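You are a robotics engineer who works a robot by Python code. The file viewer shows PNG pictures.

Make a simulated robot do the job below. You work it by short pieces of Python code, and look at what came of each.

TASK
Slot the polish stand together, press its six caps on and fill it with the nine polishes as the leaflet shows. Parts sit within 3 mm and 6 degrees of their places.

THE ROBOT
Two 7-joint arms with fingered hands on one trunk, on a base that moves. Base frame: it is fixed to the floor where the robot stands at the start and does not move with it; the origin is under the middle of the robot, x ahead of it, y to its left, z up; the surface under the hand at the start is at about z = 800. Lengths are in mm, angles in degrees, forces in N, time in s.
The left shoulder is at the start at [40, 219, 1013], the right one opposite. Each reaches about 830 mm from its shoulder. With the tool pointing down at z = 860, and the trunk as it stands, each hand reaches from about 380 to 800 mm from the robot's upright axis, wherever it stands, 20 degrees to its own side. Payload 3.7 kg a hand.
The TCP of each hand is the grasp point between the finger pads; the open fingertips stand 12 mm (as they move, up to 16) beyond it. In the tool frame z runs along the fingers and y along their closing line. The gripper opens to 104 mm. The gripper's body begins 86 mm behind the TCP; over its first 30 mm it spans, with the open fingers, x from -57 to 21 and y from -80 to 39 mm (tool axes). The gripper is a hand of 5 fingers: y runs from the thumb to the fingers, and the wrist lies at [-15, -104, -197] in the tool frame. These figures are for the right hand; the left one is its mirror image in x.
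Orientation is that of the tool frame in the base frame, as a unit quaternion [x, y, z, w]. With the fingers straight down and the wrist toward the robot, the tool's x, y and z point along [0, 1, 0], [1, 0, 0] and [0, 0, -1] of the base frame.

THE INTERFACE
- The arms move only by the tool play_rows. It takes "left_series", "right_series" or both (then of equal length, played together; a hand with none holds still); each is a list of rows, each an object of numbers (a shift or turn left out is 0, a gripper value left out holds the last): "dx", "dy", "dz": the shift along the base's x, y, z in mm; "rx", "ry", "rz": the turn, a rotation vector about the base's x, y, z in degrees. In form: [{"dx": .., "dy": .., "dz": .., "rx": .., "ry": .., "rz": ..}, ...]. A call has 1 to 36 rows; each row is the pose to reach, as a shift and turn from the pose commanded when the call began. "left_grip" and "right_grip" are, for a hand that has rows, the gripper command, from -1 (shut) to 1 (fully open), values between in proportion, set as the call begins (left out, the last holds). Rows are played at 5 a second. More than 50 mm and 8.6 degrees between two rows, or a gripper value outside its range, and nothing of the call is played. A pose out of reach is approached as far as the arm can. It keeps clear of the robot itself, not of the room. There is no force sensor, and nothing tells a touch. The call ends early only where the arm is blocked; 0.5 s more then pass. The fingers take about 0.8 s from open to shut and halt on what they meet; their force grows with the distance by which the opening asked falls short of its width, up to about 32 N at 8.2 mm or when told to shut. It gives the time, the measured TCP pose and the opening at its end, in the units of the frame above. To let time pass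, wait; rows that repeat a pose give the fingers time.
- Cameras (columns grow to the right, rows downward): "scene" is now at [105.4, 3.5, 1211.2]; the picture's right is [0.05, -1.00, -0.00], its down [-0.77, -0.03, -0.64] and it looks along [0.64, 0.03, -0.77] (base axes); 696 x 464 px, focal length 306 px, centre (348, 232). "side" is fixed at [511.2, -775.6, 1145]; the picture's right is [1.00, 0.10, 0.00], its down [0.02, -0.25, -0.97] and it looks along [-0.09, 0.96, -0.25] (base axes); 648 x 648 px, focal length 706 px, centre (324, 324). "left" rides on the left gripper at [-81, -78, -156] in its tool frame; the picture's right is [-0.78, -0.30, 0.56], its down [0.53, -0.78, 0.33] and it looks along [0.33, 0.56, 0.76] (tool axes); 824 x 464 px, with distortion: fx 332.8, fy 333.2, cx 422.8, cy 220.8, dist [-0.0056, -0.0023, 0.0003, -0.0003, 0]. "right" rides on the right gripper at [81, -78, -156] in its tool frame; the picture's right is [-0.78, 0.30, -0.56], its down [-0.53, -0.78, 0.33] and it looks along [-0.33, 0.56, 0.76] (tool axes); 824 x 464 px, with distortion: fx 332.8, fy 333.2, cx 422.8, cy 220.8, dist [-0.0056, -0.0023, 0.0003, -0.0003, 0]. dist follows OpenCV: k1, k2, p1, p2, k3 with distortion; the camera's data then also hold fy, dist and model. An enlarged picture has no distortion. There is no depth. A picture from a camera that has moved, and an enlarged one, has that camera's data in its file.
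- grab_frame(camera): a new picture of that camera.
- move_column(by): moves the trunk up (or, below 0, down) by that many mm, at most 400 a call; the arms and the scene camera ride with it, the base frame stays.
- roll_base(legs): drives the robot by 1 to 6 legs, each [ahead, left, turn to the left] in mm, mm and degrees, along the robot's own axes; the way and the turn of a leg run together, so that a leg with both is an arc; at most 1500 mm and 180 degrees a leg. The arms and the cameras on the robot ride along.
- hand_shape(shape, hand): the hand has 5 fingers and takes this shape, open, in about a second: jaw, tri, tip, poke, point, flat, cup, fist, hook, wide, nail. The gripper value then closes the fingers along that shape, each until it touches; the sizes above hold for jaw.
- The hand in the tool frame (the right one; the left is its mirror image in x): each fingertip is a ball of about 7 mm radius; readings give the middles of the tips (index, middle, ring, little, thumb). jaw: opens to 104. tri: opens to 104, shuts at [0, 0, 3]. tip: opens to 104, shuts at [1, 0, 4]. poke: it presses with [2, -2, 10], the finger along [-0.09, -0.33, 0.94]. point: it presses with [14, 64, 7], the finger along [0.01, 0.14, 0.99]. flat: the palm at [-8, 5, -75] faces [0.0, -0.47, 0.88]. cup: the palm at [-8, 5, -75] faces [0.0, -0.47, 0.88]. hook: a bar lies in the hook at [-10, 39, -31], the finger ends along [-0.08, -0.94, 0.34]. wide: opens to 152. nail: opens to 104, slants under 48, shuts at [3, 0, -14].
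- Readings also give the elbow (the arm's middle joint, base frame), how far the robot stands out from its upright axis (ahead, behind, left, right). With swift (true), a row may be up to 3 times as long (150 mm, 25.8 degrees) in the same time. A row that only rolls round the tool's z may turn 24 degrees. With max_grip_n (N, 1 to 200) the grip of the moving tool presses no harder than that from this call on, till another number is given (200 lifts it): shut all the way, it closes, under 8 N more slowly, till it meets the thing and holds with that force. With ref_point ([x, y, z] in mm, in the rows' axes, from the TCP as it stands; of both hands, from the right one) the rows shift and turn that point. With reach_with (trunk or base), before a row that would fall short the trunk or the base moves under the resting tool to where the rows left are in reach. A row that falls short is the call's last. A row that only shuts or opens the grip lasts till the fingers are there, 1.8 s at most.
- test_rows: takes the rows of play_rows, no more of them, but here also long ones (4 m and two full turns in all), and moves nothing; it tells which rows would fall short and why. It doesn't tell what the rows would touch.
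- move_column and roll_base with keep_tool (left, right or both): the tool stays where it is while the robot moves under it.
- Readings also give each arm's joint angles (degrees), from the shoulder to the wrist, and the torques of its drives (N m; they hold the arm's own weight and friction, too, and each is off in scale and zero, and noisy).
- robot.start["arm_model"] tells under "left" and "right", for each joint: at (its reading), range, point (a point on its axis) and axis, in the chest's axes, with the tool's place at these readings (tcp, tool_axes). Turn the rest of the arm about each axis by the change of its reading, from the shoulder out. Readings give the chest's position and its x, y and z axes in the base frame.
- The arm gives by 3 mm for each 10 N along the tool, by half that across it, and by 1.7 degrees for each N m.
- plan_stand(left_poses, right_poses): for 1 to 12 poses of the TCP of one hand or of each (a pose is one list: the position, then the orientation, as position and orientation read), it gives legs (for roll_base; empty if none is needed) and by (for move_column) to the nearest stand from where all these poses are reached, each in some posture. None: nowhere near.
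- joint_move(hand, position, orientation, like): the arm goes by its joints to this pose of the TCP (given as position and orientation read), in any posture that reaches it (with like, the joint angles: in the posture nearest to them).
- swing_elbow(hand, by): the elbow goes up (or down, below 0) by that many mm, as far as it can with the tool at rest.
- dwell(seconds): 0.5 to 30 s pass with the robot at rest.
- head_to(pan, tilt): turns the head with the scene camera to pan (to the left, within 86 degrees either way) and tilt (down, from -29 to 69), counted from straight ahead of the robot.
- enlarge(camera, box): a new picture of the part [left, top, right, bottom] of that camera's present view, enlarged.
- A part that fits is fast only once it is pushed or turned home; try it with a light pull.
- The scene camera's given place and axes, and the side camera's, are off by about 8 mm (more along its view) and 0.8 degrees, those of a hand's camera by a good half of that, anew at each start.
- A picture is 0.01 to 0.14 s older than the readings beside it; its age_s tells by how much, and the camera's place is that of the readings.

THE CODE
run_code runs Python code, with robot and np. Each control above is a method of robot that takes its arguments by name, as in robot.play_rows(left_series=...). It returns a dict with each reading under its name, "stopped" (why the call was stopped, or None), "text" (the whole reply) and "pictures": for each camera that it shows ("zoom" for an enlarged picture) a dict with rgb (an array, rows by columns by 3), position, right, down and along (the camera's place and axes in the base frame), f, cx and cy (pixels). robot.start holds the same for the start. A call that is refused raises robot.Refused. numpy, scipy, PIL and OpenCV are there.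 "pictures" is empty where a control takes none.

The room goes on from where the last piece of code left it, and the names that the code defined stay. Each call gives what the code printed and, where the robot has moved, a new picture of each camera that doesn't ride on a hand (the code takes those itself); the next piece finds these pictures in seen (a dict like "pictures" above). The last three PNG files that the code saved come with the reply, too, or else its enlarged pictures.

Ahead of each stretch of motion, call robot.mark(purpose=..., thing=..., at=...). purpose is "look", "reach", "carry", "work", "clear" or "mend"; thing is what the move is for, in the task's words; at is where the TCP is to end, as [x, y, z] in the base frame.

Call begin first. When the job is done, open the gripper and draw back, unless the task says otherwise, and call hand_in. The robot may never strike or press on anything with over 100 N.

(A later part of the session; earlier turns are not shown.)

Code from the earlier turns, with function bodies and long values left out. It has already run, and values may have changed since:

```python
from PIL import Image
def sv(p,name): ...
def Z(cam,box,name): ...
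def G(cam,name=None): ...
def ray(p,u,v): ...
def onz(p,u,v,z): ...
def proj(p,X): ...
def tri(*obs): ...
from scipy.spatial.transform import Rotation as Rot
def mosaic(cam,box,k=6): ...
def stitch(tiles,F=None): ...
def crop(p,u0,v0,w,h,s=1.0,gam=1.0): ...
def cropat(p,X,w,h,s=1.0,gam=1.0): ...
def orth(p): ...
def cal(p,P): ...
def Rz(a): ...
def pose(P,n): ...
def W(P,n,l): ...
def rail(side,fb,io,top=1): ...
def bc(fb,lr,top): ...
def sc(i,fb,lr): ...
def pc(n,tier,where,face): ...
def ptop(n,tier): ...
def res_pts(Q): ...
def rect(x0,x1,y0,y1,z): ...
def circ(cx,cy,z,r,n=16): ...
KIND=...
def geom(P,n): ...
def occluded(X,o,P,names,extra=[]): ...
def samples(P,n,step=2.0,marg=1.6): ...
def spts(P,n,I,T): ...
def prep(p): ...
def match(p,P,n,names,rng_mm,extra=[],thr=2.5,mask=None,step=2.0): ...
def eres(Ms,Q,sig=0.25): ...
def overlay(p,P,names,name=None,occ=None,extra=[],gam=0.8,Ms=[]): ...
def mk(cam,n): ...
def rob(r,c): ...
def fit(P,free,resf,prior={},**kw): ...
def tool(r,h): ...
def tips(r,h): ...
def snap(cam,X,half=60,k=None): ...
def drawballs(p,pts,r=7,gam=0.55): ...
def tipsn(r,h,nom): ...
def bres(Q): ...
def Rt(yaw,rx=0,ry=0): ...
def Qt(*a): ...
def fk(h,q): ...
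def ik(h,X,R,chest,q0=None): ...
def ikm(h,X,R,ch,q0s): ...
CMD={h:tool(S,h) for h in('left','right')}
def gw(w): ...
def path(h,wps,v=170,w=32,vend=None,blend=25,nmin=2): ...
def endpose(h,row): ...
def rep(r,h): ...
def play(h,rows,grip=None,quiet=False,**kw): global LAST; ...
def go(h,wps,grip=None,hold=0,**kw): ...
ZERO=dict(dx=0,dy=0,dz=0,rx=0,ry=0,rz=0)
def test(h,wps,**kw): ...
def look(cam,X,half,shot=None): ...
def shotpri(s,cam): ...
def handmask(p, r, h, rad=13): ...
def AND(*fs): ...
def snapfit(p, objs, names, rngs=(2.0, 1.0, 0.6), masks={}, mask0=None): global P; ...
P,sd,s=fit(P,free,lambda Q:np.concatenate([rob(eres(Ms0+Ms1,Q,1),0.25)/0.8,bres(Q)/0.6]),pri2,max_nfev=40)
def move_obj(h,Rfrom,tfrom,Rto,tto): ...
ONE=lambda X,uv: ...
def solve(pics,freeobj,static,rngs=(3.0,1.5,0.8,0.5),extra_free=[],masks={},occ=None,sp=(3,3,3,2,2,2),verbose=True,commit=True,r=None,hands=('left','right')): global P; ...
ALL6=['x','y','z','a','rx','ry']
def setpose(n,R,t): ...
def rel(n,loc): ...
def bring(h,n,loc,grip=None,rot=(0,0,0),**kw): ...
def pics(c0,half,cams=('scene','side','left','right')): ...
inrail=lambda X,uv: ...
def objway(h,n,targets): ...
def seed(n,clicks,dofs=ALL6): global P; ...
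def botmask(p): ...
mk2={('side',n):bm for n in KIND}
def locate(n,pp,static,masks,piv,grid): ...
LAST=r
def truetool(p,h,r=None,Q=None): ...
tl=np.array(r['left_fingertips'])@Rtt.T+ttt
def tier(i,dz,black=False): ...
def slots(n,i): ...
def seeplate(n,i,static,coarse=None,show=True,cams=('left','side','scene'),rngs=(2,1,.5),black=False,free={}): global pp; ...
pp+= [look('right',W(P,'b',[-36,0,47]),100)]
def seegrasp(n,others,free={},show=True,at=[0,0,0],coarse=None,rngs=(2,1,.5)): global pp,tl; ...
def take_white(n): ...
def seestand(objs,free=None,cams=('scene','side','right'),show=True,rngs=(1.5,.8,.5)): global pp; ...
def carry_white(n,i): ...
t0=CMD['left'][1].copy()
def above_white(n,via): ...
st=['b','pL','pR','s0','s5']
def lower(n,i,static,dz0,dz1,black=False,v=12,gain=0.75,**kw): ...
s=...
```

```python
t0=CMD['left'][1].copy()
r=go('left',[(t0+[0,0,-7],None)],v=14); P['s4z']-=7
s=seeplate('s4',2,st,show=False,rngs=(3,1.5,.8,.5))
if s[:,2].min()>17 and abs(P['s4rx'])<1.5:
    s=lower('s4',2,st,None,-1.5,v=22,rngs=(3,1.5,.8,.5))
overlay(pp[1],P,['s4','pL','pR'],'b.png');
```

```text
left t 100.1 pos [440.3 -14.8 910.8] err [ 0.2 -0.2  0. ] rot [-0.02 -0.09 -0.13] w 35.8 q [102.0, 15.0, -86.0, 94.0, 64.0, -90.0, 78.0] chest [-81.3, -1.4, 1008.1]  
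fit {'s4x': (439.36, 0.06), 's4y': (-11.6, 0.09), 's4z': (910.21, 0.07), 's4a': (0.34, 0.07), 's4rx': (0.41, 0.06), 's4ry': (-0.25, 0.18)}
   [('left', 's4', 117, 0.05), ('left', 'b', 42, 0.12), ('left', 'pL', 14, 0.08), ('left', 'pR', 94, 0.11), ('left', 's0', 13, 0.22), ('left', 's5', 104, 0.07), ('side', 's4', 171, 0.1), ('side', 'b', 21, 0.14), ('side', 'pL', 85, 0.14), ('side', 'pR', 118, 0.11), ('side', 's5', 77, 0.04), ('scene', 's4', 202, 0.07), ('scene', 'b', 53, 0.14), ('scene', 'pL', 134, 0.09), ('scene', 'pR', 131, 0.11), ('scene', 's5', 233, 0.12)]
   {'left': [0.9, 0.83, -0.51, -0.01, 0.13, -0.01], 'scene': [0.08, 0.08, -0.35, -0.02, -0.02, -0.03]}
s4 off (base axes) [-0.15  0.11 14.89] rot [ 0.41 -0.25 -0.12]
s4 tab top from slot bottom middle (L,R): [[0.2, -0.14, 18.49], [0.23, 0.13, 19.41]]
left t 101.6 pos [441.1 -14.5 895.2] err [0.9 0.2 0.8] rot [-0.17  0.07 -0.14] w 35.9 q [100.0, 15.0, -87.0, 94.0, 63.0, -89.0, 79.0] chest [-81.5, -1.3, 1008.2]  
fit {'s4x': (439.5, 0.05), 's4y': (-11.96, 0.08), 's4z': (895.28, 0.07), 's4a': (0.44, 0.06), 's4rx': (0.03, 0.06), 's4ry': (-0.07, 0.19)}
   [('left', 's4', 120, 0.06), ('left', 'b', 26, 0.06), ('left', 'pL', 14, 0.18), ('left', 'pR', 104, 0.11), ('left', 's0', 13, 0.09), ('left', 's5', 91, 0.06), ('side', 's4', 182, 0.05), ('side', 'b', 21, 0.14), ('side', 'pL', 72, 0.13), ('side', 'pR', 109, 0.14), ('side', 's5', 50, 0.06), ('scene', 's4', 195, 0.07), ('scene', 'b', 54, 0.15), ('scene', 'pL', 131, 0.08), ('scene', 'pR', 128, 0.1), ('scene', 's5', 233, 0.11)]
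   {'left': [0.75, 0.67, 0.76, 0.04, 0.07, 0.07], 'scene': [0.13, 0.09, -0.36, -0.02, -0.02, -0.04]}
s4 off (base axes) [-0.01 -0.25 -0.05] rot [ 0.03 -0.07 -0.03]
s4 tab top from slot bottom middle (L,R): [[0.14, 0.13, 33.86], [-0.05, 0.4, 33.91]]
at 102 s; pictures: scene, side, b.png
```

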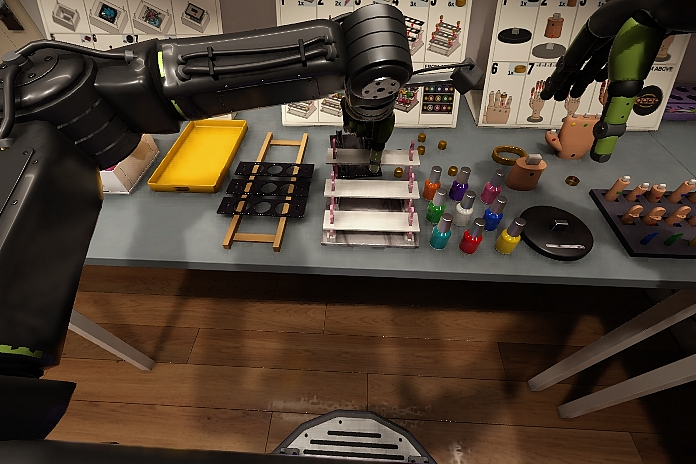

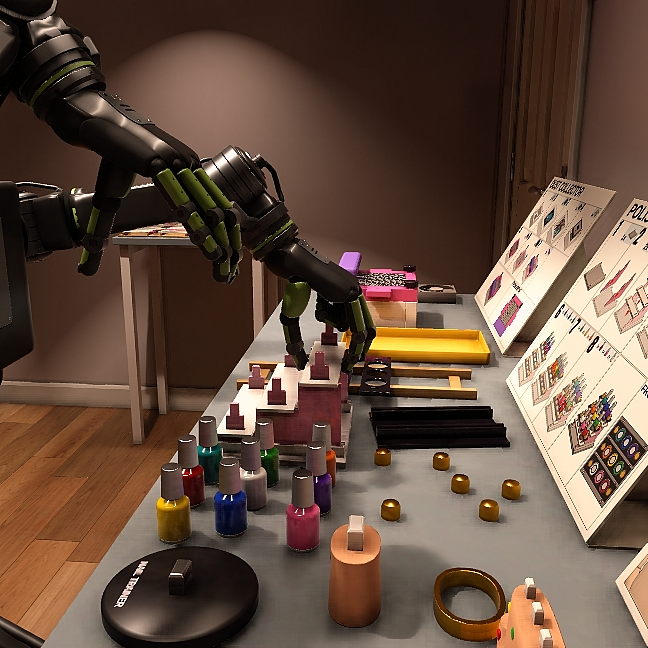

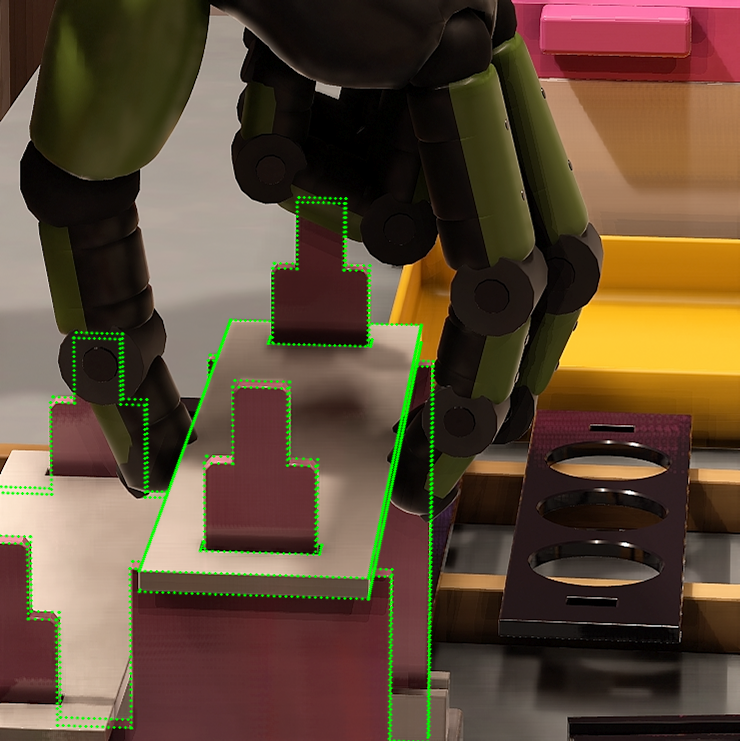

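```python
t0=CMD['left'][1].copy()
robot.mark(purpose='clear',thing='white shelf on the top tier',at=(t0+[0,0,60]).tolist())
r=play('left',[ZERO,dict(ZERO,dz=0.5),dict(ZERO,dz=1.5)],grip=gw(69))
def Rblack(a): return Rz(a)@Rot.from_rotvec(np.radians([0.6,-9,0])).as_matrix()@Rt(-90)
P['s1x']=388.2; P['s1a']=-0.9
def above_black(n,via):
    g=W(P,n,[-0.5,-46.3,0]); g[2]=818.4; Rg=Rblack(P[n+'a'])
    robot.mark(purpose='reach',thing='black plate with holes',at=g.tolist())
    wp=via(g,Rg)+[(g+[0,6,95],Rg),(g+[0,1,17],Rg)]
    test('left',wp)
    return go('left',wp,v=170,w=36,blend=25)
r=above_black('s1',lambda g,Rg:[([t0[0],t0[1],962],None),(g+[10,-5,150],Rz(12)@Rg)])
def seeblack(n,others,free={},coarse=None,show=True):
    global pp,tl
    g=W(P,n,[0,-30,0]); pp=[look('left',g+[5,0,0],75),look('side',g+[0,0,25],65),look('scene',W(P,n,[10,-20,0]),105)]
    if coarse: locate(n,pp,[],{},pose(P,n)[1],coarse)
    solve(pp,free,[o for o in others if o not in free],occ=list(KIND),masks=mk2,rngs=(2,1,.5))
    Rtt,ttt=truetool(pp[0],'left'); print('true-cmd',ttt-CMD['left'][1],np.degrees(Rot.from_matrix(Rtt@CMD['left'][0].T).as_rotvec()))
    tw=np.array(LAST['left_fingertips'])@Rtt.T+ttt; tl=((tw-pose(P,n)[1])@pose(P,n)[0])[[0,1,4]]; print('tips in',n,tl.round(1).tolist())
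    if show:
        for m,nm in zip([pp[0],pp[2]],('a.png','b.png')):
            m2=dict(m); m2['rgb']=drawballs(m,tw[[0,1,4]],gam=0.6); im=Image.fromarray(overlay(m2,P,[n],None,gam=1)); im.thumbnail((1000,1000)); im.save(nm)
seeblack('s1',['s1','s2','s3','s0','s5','b'],free={'s1':['x','y','a']},coarse=[.01,.01,3,4,2,.01])
```

```text
left t 103.3 pos [440.9 -14.4 895.1] err [ 0.7  0.3 -0.8] rot [-0.17  0.23 -0.14] w 67.1 q [100.0, 15.0, -87.0, 94.0, 63.0, -89.0, 79.0] chest [-81.4, -1.3, 1008.1]  
every row is in reach
left fingertips at the last pose, as now bent (base frame): [[378.0, 96.0, 830.0], [396.0, 95.0, 833.0], [404.0, 143.0, 894.0], [413.0, 145.0, 903.0], [388.0, 180.0, 833.0]]
left t 107.8 pos [387.9 136.8 835.5] err [ 0.9 -0.2  0.1] rot [ 0.17  0.17 -0.12] w 67.5 q [78.0, 49.0, -70.0, 102.0, 103.0, -70.0, -45.0] chest [-83.3, 0.4, 1010.2]  
locate [-0.  -0.  -0.3  2.2 -0.3  0. ] 1.14
fit {'s1x': (388.45, 0.11), 's1y': (182.23, 0.12), 's1a': (-1.24, 0.1)}
   [('left', 's1', 187, 0.09), ('left', 's2', 29, 0.06), ('left', 's3', 7, 0.14), ('left', 'b', 13, 0.25), ('side', 's2', 67, 0.15), ('side', 's0', 14, 0.02), ('side', 's5', 131, 0.06), ('side', 'b', 20, 0.24), ('scene', 's1', 263, 0.15), ('scene', 's2', 148, 0.11), ('scene', 's3', 19, 0.05), ('scene', 's0', 29, 0.02), ('scene', 's5', 30, 0.09), ('scene', 'b', 52, 0.34)]
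   {'left': [1.63, -0.41, -0.12, 0.02, 0.1, 0.01], 'scene': [-0.13, 0.11, -0.06, -0.01, -0.0, 0.01]}
true-cmd [-0.74  0.1  -1.02] [ 0.22  0.25 -0.17]
tips in s1 [[-8.5, -86.1, 10.9], [9.3, -87.9, 14.1], [-1.1, -1.5, 15.3]]
at 108 s; pictures: scene, side, a.png, b.png
```

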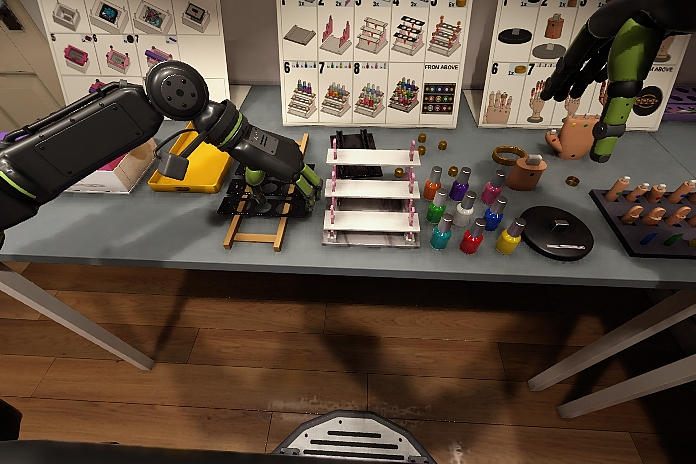

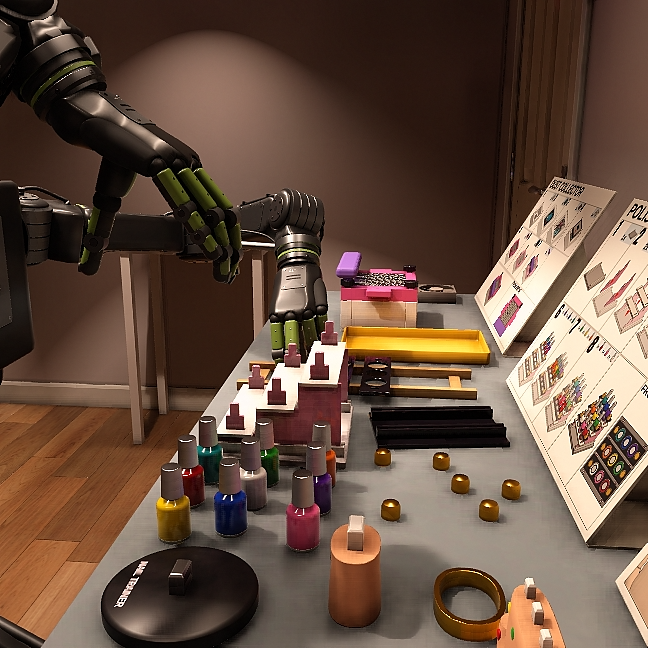

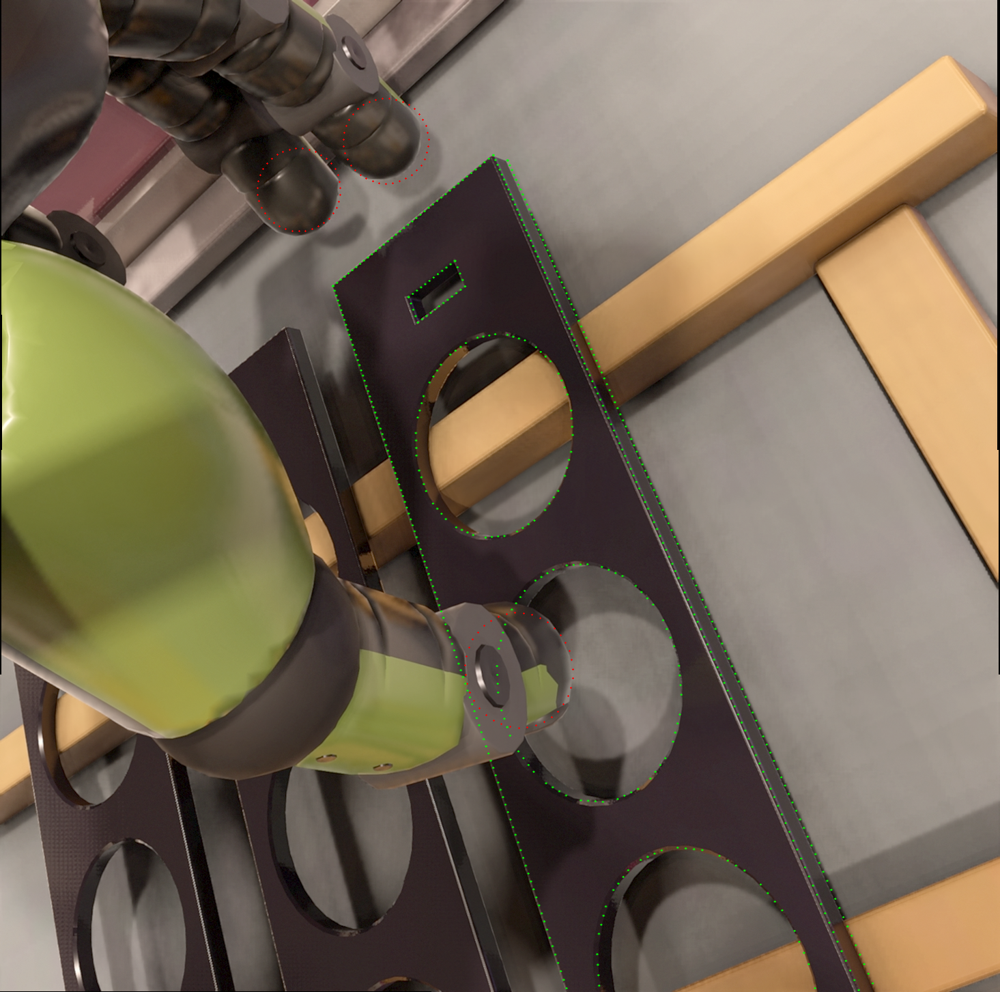

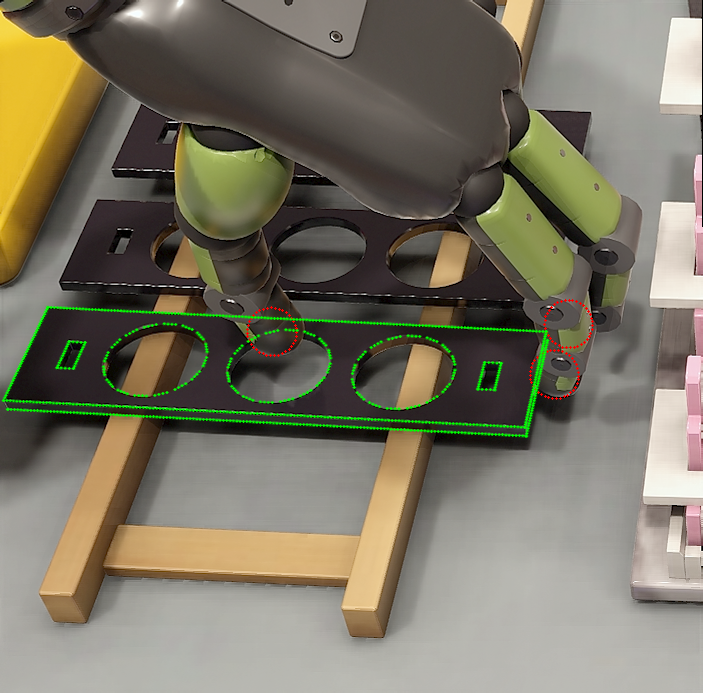

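```python
def Rblack(a): return Rz(a)@Rot.from_rotvec(np.radians([-1.1,-8.5,0])).as_matrix()@Rt(-90)
def take_black(n):
    t0=CMD['left'][1].copy(); m=np.array([.25,.25,.5])@tl; Rg=Rblack(P[n+'a']+0.15)
    d=np.array([-m[0],-46.2-m[1],0])
    go('left',[(t0+d+[0,0,-5],Rg),(t0+d+[0,0,-3.2-m[2]],Rg)],v=30,blend=2)
    return play('left',[ZERO]*3,grip=-1,max_grip_n=12)
r=take_black('s1')
seeblack('s1',['s1','s2','s3','s0','s5','b'],free={'s1':ALL6},coarse=[2,3,4,3,3,1.5])
```

```text
left t 109.7 pos [387.1 133.4 819.6] err [-0.2 -1.7  1.3] rot [ 0.26 -0.    0.08] w 67.5 q [76.0, 50.0, -71.0, 101.0, 103.0, -67.0, -47.0] chest [-82.5, -0.3, 1014.2]  
left t 111.0 pos [387.  133.3 819.7] err [-0.3 -1.8  1.4] rot [ 0.26 -0.    0.08] w 57.2 q [76.0, 50.0, -71.0, 101.0, 103.0, -67.0, -47.0] chest [-82.5, -0.3, 1014.2]  
locate [ 1.3  0.7  0.7  2.5 -0.8 -1.4] 1.16
fit {'s1x': (388.74, 0.26), 's1y': (181.56, 0.17), 's1z': (817.2, 0.26), 's1a': (-1.38, 0.18), 's1rx': (0.14, 0.2), 's1ry': (0.66, 0.25)}
   [('left', 's1', 161, 0.05), ('left', 's2', 66, 0.17), ('left', 's3', 62, 0.14), ('left', 'b', 8, 0.19), ('side', 's2', 67, 0.15), ('side', 's0', 14, 0.04), ('side', 's5', 132, 0.06), ('side', 'b', 20, 0.25), ('scene', 's1', 242, 0.22), ('scene', 's2', 117, 0.16), ('scene', 's3', 16, 0.24), ('scene', 's0', 32, 0.03), ('scene', 's5', 33, 0.04), ('scene', 'b', 51, 0.38)]
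   {'left': [1.04, -0.48, -0.61, 0.01, 0.03, 0.0], 'scene': [-0.08, 0.07, -0.04, -0.01, -0.01, 0.0]}
true-cmd [-1.66 -1.46  1.2 ] [0.27 0.02 0.06]
tips in s1 [[-10.1, -82.8, -1.8], [7.5, -83.8, 0.0], [-2.1, -11.0, -1.6]]
at 111 s; pictures: scene, side, a.png, b.png
```

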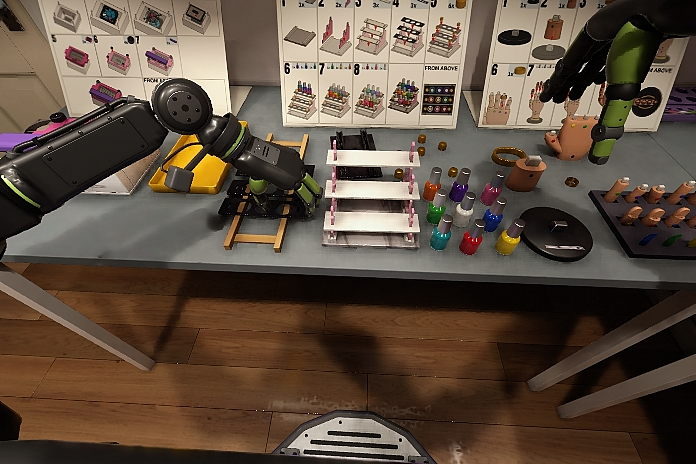

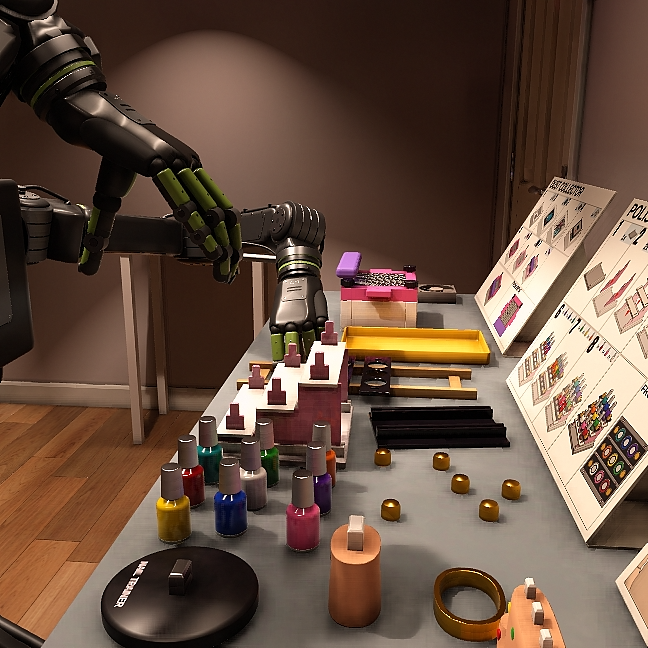

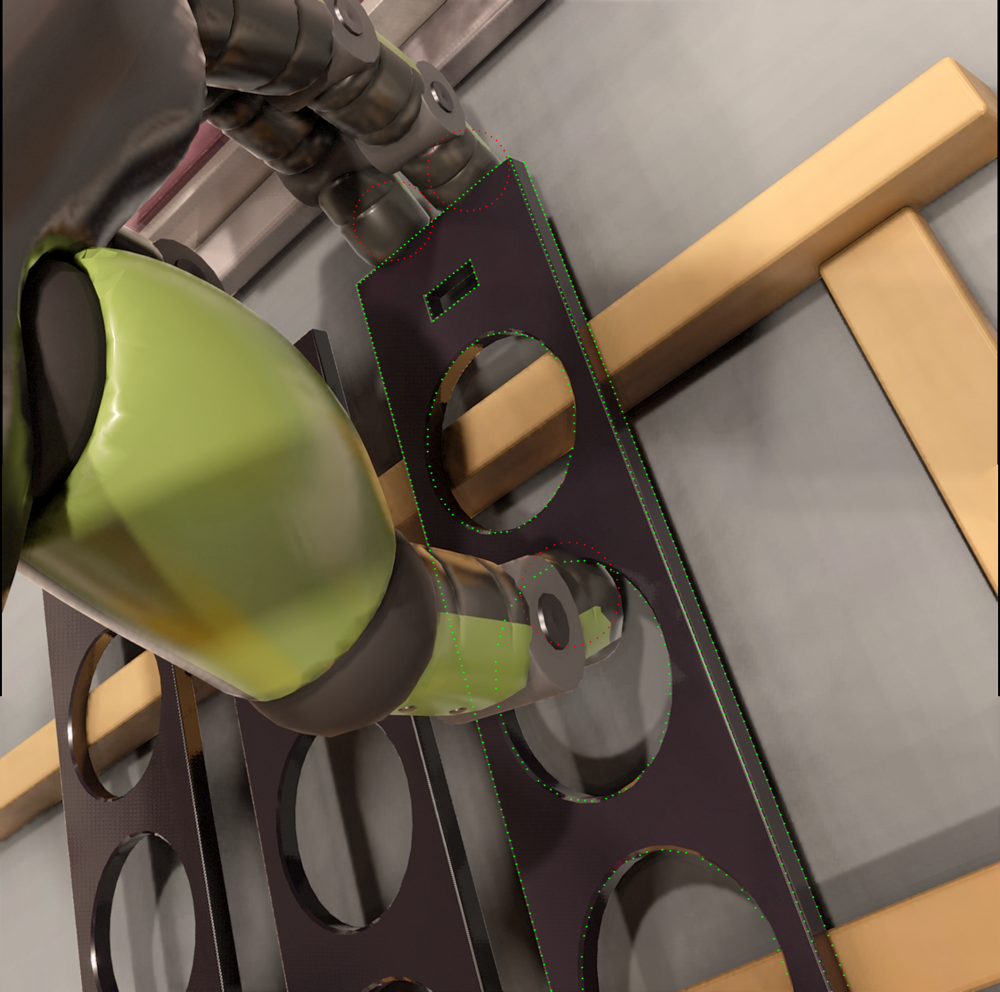

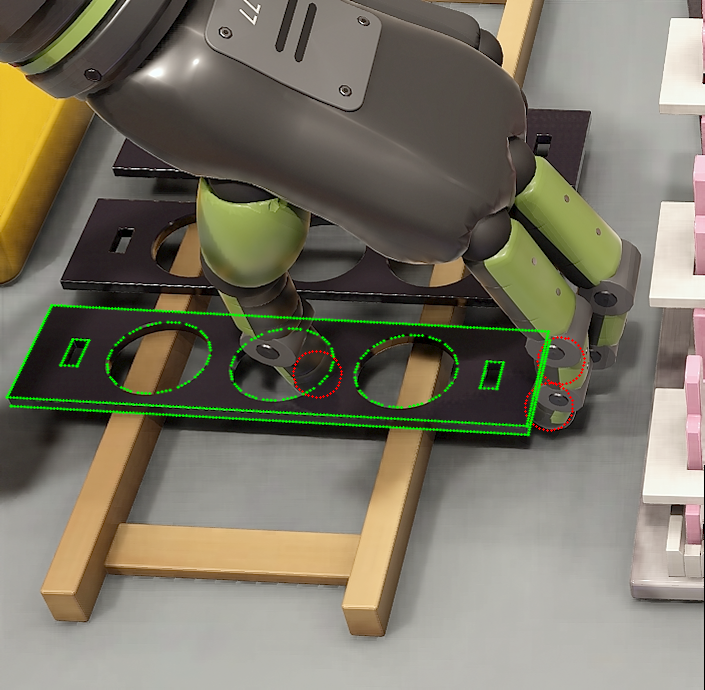

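```python
st=['b','pL','pR','s0','s5','s4']
def carry_black(n,i):
    loc,rot=tier(i,18.5,True); loc=np.array(loc); t0=CMD['left'][1].copy()
    wp=objway('left',n,[(loc+[-3,192,28],rot),(loc+[-3,0,26],rot),(loc,rot)])
    robot.mark(purpose='carry',thing='black plate to its tier',at=(wp[-1][0]-[0,0,18]).tolist())
    return go('left',[(t0+[0,3,28],None)]+wp,v=140,blend=22)
r=carry_black('s1',0)
def seeplate(n,i,static,coarse=None,show=True,cams=('left','side','scene'),rngs=(2,1,.5),black=False,free={}):
    global pp
    c0=W(P,'b',[(i-1)*46,0,55+30*i])
    arg={'left':(c0+[15,-22,0],80),'side':(c0+[15,0,0],70),'scene':(c0+[15,0,0],105),'right':(c0+[10,0,0],100)}
    pp=[look(c,*arg[c]) for c in cams]
    if coarse: locate(n,pp,[],{},CMD['left'][1],coarse)
    solve(pp,{n:ALL6,**free},[s for s in static if s not in free],masks=mk2,rngs=rngs); rel(n,tier(i,0,black)[0]); s=slots(n,i)
    if show:
        for m,nm in zip(pp,('a.png','b.png','c.png')):
            im=overlay(m,P,[n,'pL','pR'],None,occ=[n]+static,gam=.7); im=Image.fromarray(im); im.thumbnail((1000,1000)); im.save(nm)
    return s
s=seeplate('s1',0,st,coarse=[3,6,5,3,3,3],rngs=(1.5,.8,.5),cams=('left','side','scene','right'),black=True)
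```

```text
left t 114.8 pos [348.1 -58.8 874.7] err [ 0.6  0.2 -0.3] rot [ 0.07  0.22 -0.31] w 57.2 q [87.0, 23.0, -76.0, 103.0, 90.0, -64.0, -14.0] chest [-83.4, -0.9, 1013.6]  
locate [-0.3 -0.7 -0.5 -0.   1.  -0.3] 0.44
fit {'s1x': (347.87, 0.06), 's1y': (-11.47, 0.1), 's1z': (872.96, 0.08), 's1a': (-0.13, 0.07), 's1rx': (-0.28, 0.1), 's1ry': (-0.8, 0.21)}
   [('left', 's1', 175, 0.07), ('left', 'b', 56, 0.09), ('left', 'pR', 24, 0.1), ('left', 's0', 120, 0.08), ('left', 's5', 26, 0.09), ('left', 's4', 30, 0.13), ('side', 's1', 119, 0.09), ('side', 'b', 26, 0.11), ('side', 'pL', 57, 0.13), ('side', 'pR', 104, 0.11), ('side', 's0', 60, 0.07), ('side', 's5', 148, 0.05), ('side', 's4', 80, 0.29), ('scene', 's1', 253, 0.1), ('scene', 'b', 125, 0.15), ('scene', 'pL', 88, 0.16), ('scene', 'pR', 33, 0.18), ('scene', 's0', 169, 0.14), ('scene', 's5', 45, 0.1), ('scene', 's4', 35, 0.16), ('right', 's1', 60, 0.05), ('right', 'b', 92, 0.2), ('right', 'pL', 8, 0.17), ('right', 'pR', 8, 0.25), ('right', 's0', 128, 0.05), ('right', 's4', 7, 0.57)]
   {'left': [0.03, 0.12, -0.21, -0.02, 0.04, -0.0], 'scene': [-0.02, 0.28, -0.46, 0.02, -0.0, 0.0], 'right': [0.86, 0.52, -0.38, -0.0, 0.01, -0.06]}
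s1 off (base axes) [ 0.35  1.05 17.64] rot [-0.29 -0.79 -0.59]
s1 tab top from slot bottom middle (L,R): [[-0.99, -1.12, -3.49], [0.1, -0.9, -4.16]]
at 115 s; pictures: scene, side, a.png, b.png, c.png
```

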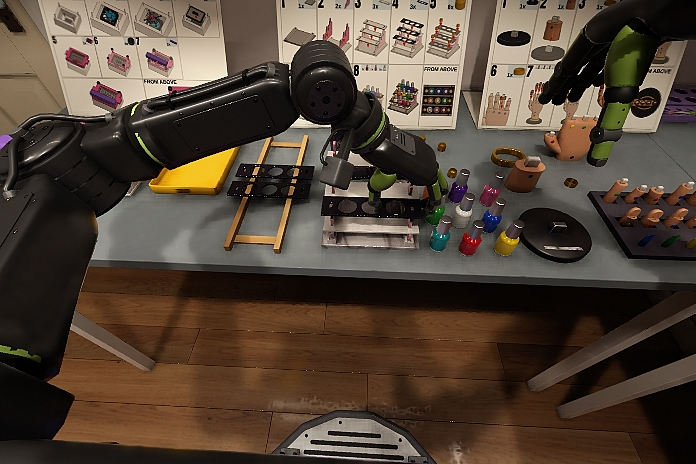

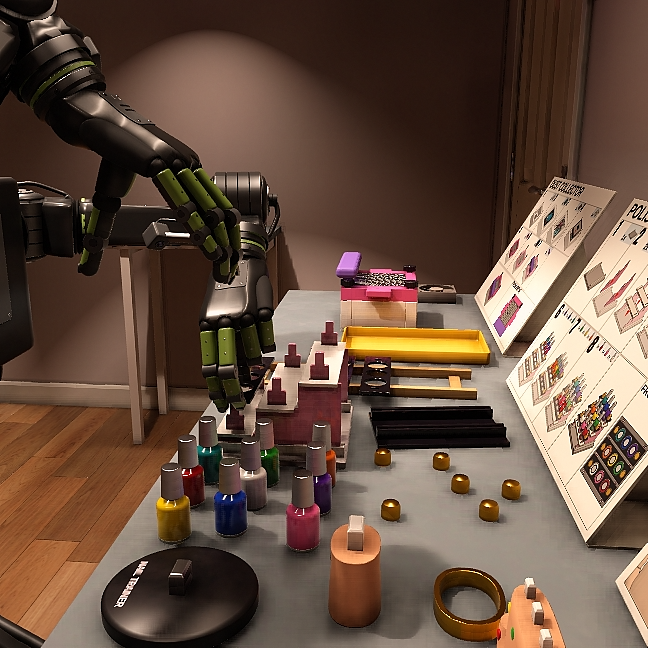

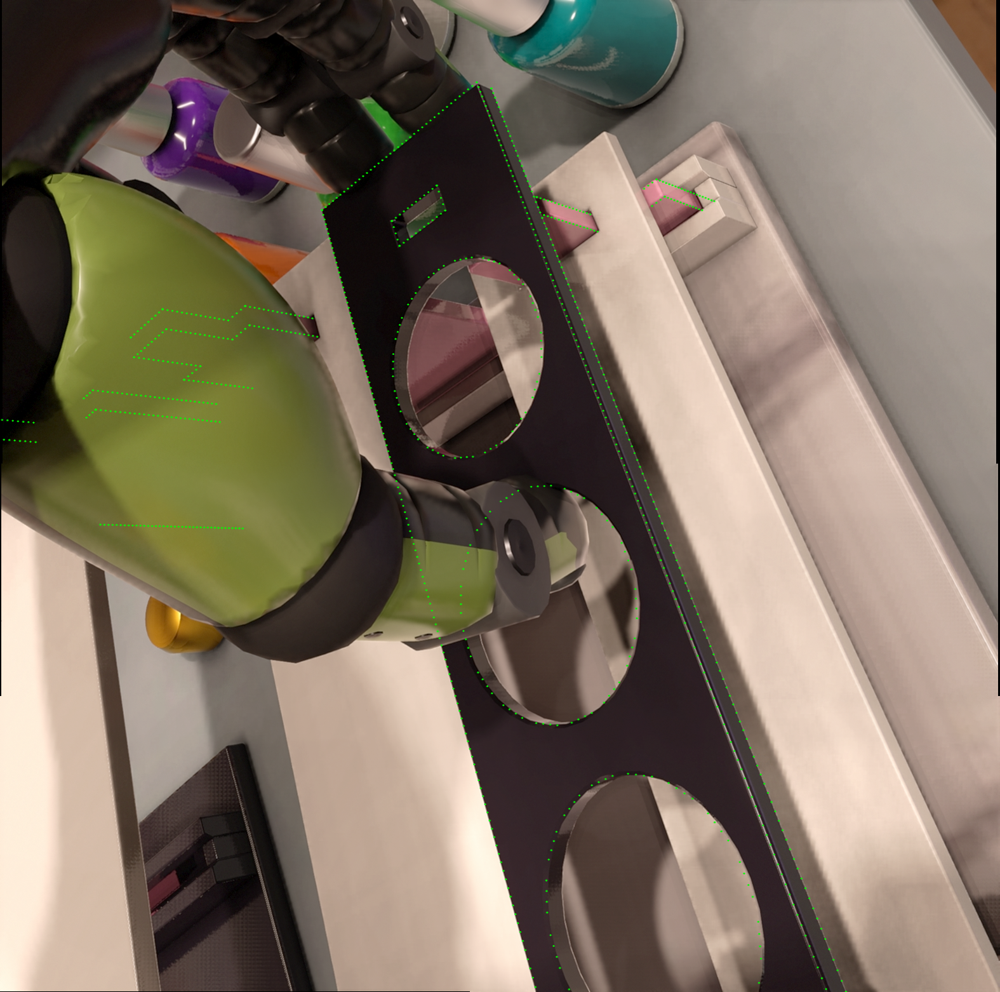

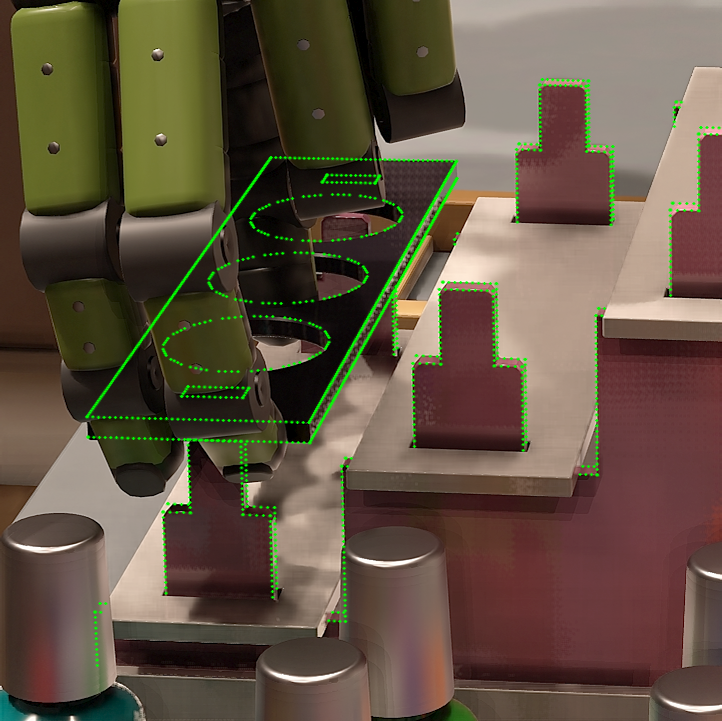

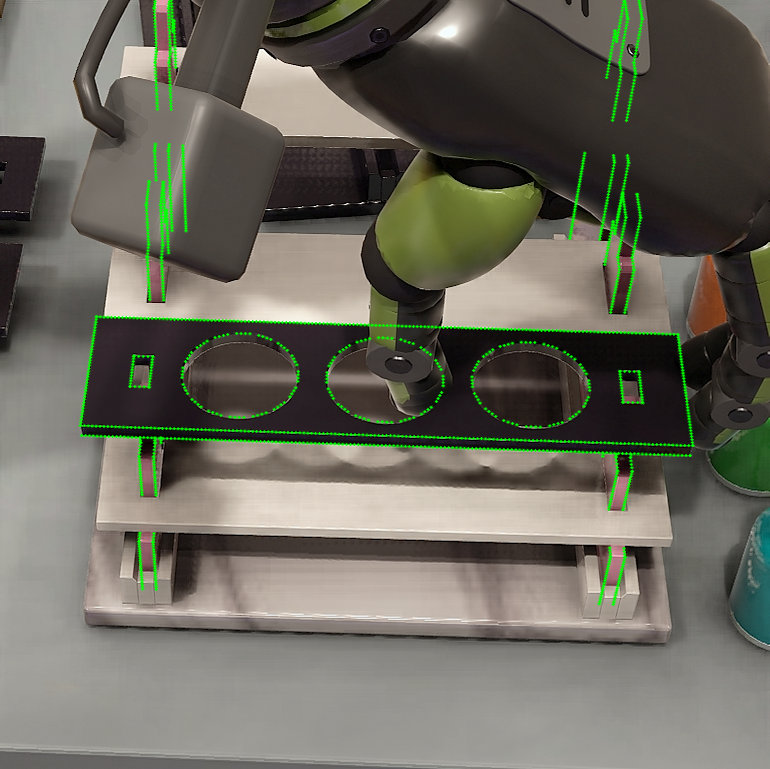

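```python
s=lower('s1',0,st,None,15.3,black=True)
if np.abs(s[:,1]).max()<0.8 and np.abs(s[:,0]).max()<1.0:
    robot.mark(purpose='work',thing='black plate down over the front tabs',at=(CMD['left'][1]-[0,0,16]).tolist())
    s=lower('s1',0,st,14.8,9.5,black=True,rngs=(3,1.5,.8,.5))
overlay(pp[2],P,['s1','pL','pR'],'b.png');
```

```text
left t 115.8 pos [347.6 -59.5 872.6] err [-0.1  0.3  0.1] rot [-0.26 -0.12 -0.23] w 57.2 q [86.0, 23.0, -76.0, 102.0, 89.0, -64.0, -13.0] chest [-83.4, -0.9, 1013.6]  
fit {'s1x': (347.55, 0.07), 's1y': (-12.44, 0.11), 's1z': (870.28, 0.08), 's1a': (0.42, 0.08), 's1rx': (-0.19, 0.11), 's1ry': (-0.69, 0.25)}
   [('left', 's1', 178, 0.1), ('left', 'b', 57, 0.11), ('left', 'pR', 22, 0.1), ('left', 's0', 119, 0.09), ('left', 's5', 53, 0.14), ('left', 's4', 31, 0.08), ('side', 's1', 115, 0.09), ('side', 'b', 26, 0.12), ('side', 'pL', 57, 0.1), ('side', 'pR', 101, 0.11), ('side', 's0', 59, 0.08), ('side', 's5', 148, 0.05), ('side', 's4', 79, 0.32), ('scene', 's1', 253, 0.15), ('scene', 'b', 125, 0.17), ('scene', 'pL', 71, 0.13), ('scene', 'pR', 28, 0.16), ('scene', 's0', 164, 0.15), ('scene', 's5', 96, 0.13), ('scene', 's4', 41, 0.14)]
   {'left': [1.04, 0.28, -0.1, -0.02, 0.13, -0.01], 'scene': [0.03, 0.27, -0.5, 0.02, -0.01, 0.01]}
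s1 off (base axes) [ 0.02  0.09 14.95] rot [-0.19 -0.69 -0.04]
s1 tab top from slot bottom middle (L,R): [[-0.01, -0.17, -0.92], [-0.15, 0.03, -1.37]]
left t 117.1 pos [348.5 -58.8 867.1] err [0.8 1.1 0.2] rot [ 0.    0.46 -0.25] w 57.2 q [86.0, 23.0, -76.0, 101.0, 90.0, -65.0, -14.0] chest [-83.4, -0.9, 1013.6]  
fit {'s1x': (347.61, 0.07), 's1y': (-11.83, 0.12), 's1z': (864.84, 0.09), 's1a': (0.35, 0.09), 's1rx': (0.44, 0.12), 's1ry': (0.55, 0.21)}
   [('left', 's1', 174, 0.09), ('left', 'b', 57, 0.12), ('left', 'pR', 22, 0.1), ('left', 's0', 116, 0.09), ('left', 's5', 77, 0.11), ('left', 's4', 31, 0.13), ('side', 's1', 102, 0.11), ('side', 'b', 26, 0.1), ('side', 'pL', 51, 0.16), ('side', 'pR', 91, 0.23), ('side', 's0', 49, 0.09), ('side', 's5', 131, 0.1), ('side', 's4', 79, 0.39), ('scene', 's1', 249, 0.12), ('scene', 'b', 127, 0.21), ('scene', 'pL', 62, 0.26), ('scene', 'pR', 31, 0.19), ('scene', 's0', 158, 0.15), ('scene', 's5', 141, 0.13), ('scene', 's4', 42, 0.2)]
   {'left': [0.25, -0.2, 0.06, -0.0, 0.08, 0.08], 'scene': [0.15, 0.09, -0.18, -0.0, -0.0, 0.08]}
s1 off (base axes) [0.08 0.69 9.51] rot [ 0.44  0.55 -0.11]
s1 tab top from slot bottom middle (L,R): [[-0.09, -0.79, 3.83], [-0.08, -0.58, 4.78]]
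at 117 s; pictures: scene, side, b.png
```

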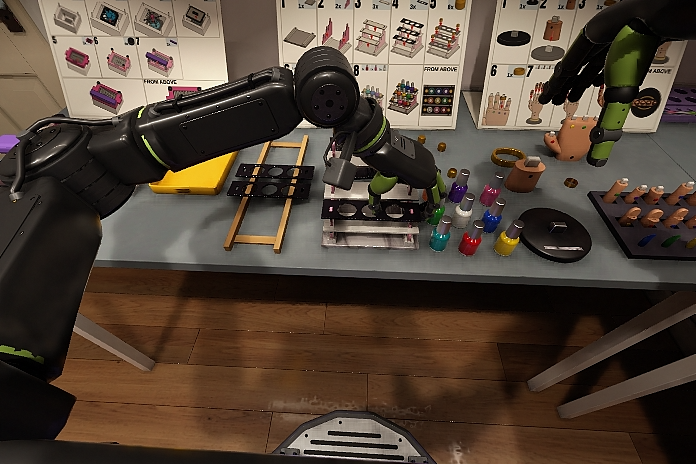

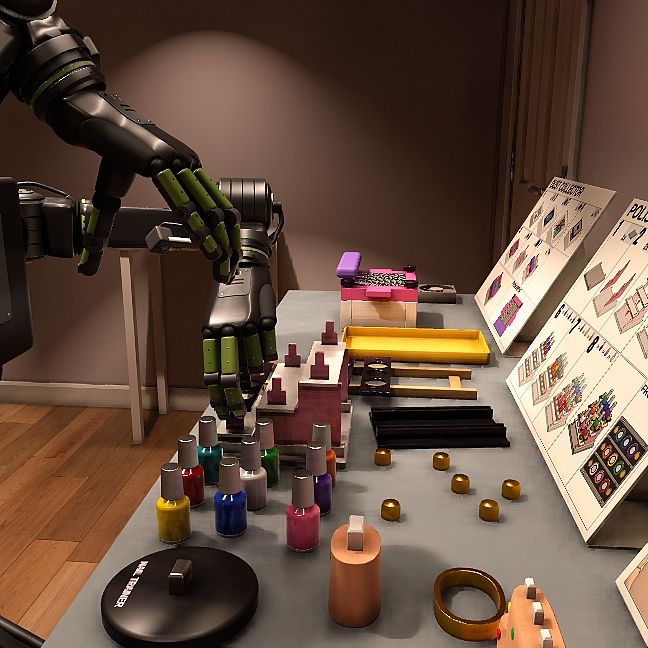

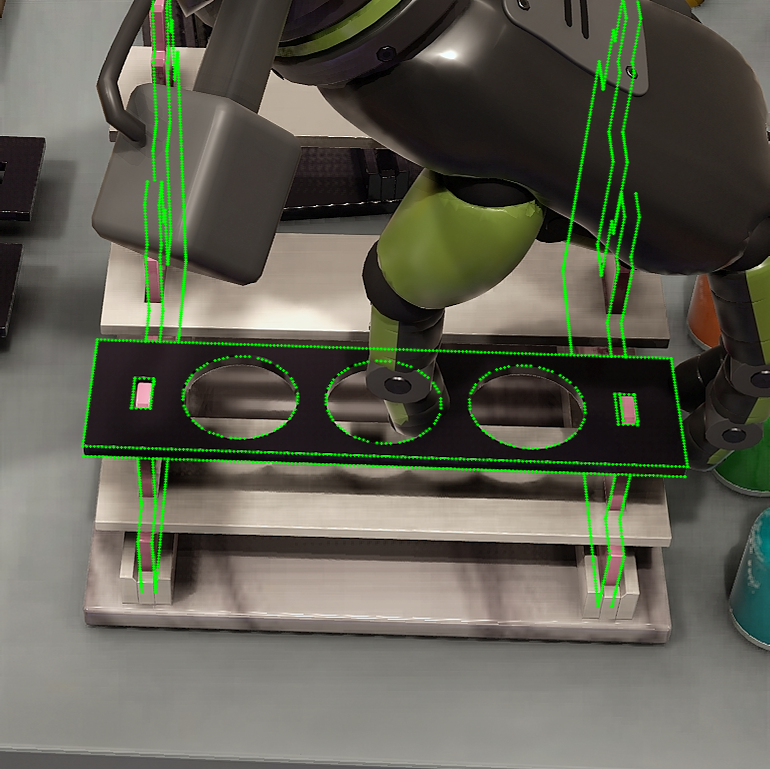

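```python
t0=CMD['left'][1].copy()
r=go('left',[(t0+[0,-0.45,-3],None),(t0+[0,-0.45,-10.6],None)],v=16,blend=0.5)
setpose('s1',Rz(P['ba']),W(P,'b',tier(0,0,True)[0]))
s=seeplate('s1',0,st,show=False,rngs=(3,1.5,.8,.5),black=True)
overlay(pp[2],P,['s1','pL','pR'],'b.png'); sv(pp[1],'a.png')
```

```text
left t 118.5 pos [346.7 -60.4 857. ] err [-1.  -0.   0.7] rot [ 0.    0.46 -0.25] w 57.2 q [85.0, 23.0, -77.0, 102.0, 89.0, -64.0, -14.0] chest [-83.4, -0.8, 1013.6]  
fit {'s1x': (347.61, 0.1), 's1y': (-13.39, 0.12), 's1z': (855.49, 0.12), 's1a': (0.38, 0.12), 's1rx': (0.0, 0.14), 's1ry': (0.57, 0.28)}
   [('left', 's1', 124, 0.24), ('left', 'b', 57, 0.11), ('left', 'pR', 24, 0.18), ('left', 's0', 89, 0.25), ('left', 's5', 26, 1.47), ('left', 's4', 21, 1.94), ('side', 's1', 66, 0.05), ('side', 'b', 26, 0.11), ('side', 'pL', 45, 0.19), ('side', 'pR', 75, 0.27), ('side', 's0', 38, 0.07), ('side', 's5', 115, 0.18), ('side', 's4', 81, 0.37), ('scene', 's1', 238, 0.11), ('scene', 'b', 150, 0.24), ('scene', 'pL', 55, 0.33), ('scene', 'pR', 34, 0.37), ('scene', 's0', 144, 0.17), ('scene', 's5', 111, 0.14), ('scene', 's4', 51, 0.28)]
   {'left': [0.9, 0.12, -0.84, 0.01, 0.09, 0.09], 'scene': [-0.19, 0.11, -0.41, -0.01, -0.01, -0.08]}
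s1 off (base axes) [ 0.07 -0.86  0.16] rot [ 0.    0.57 -0.09]
s1 tab top from slot bottom middle (L,R): [[-0.15, 0.76, 13.66], [-0.18, 0.97, 13.63]]
at 119 s; pictures: scene, side, b.png, a.png
```

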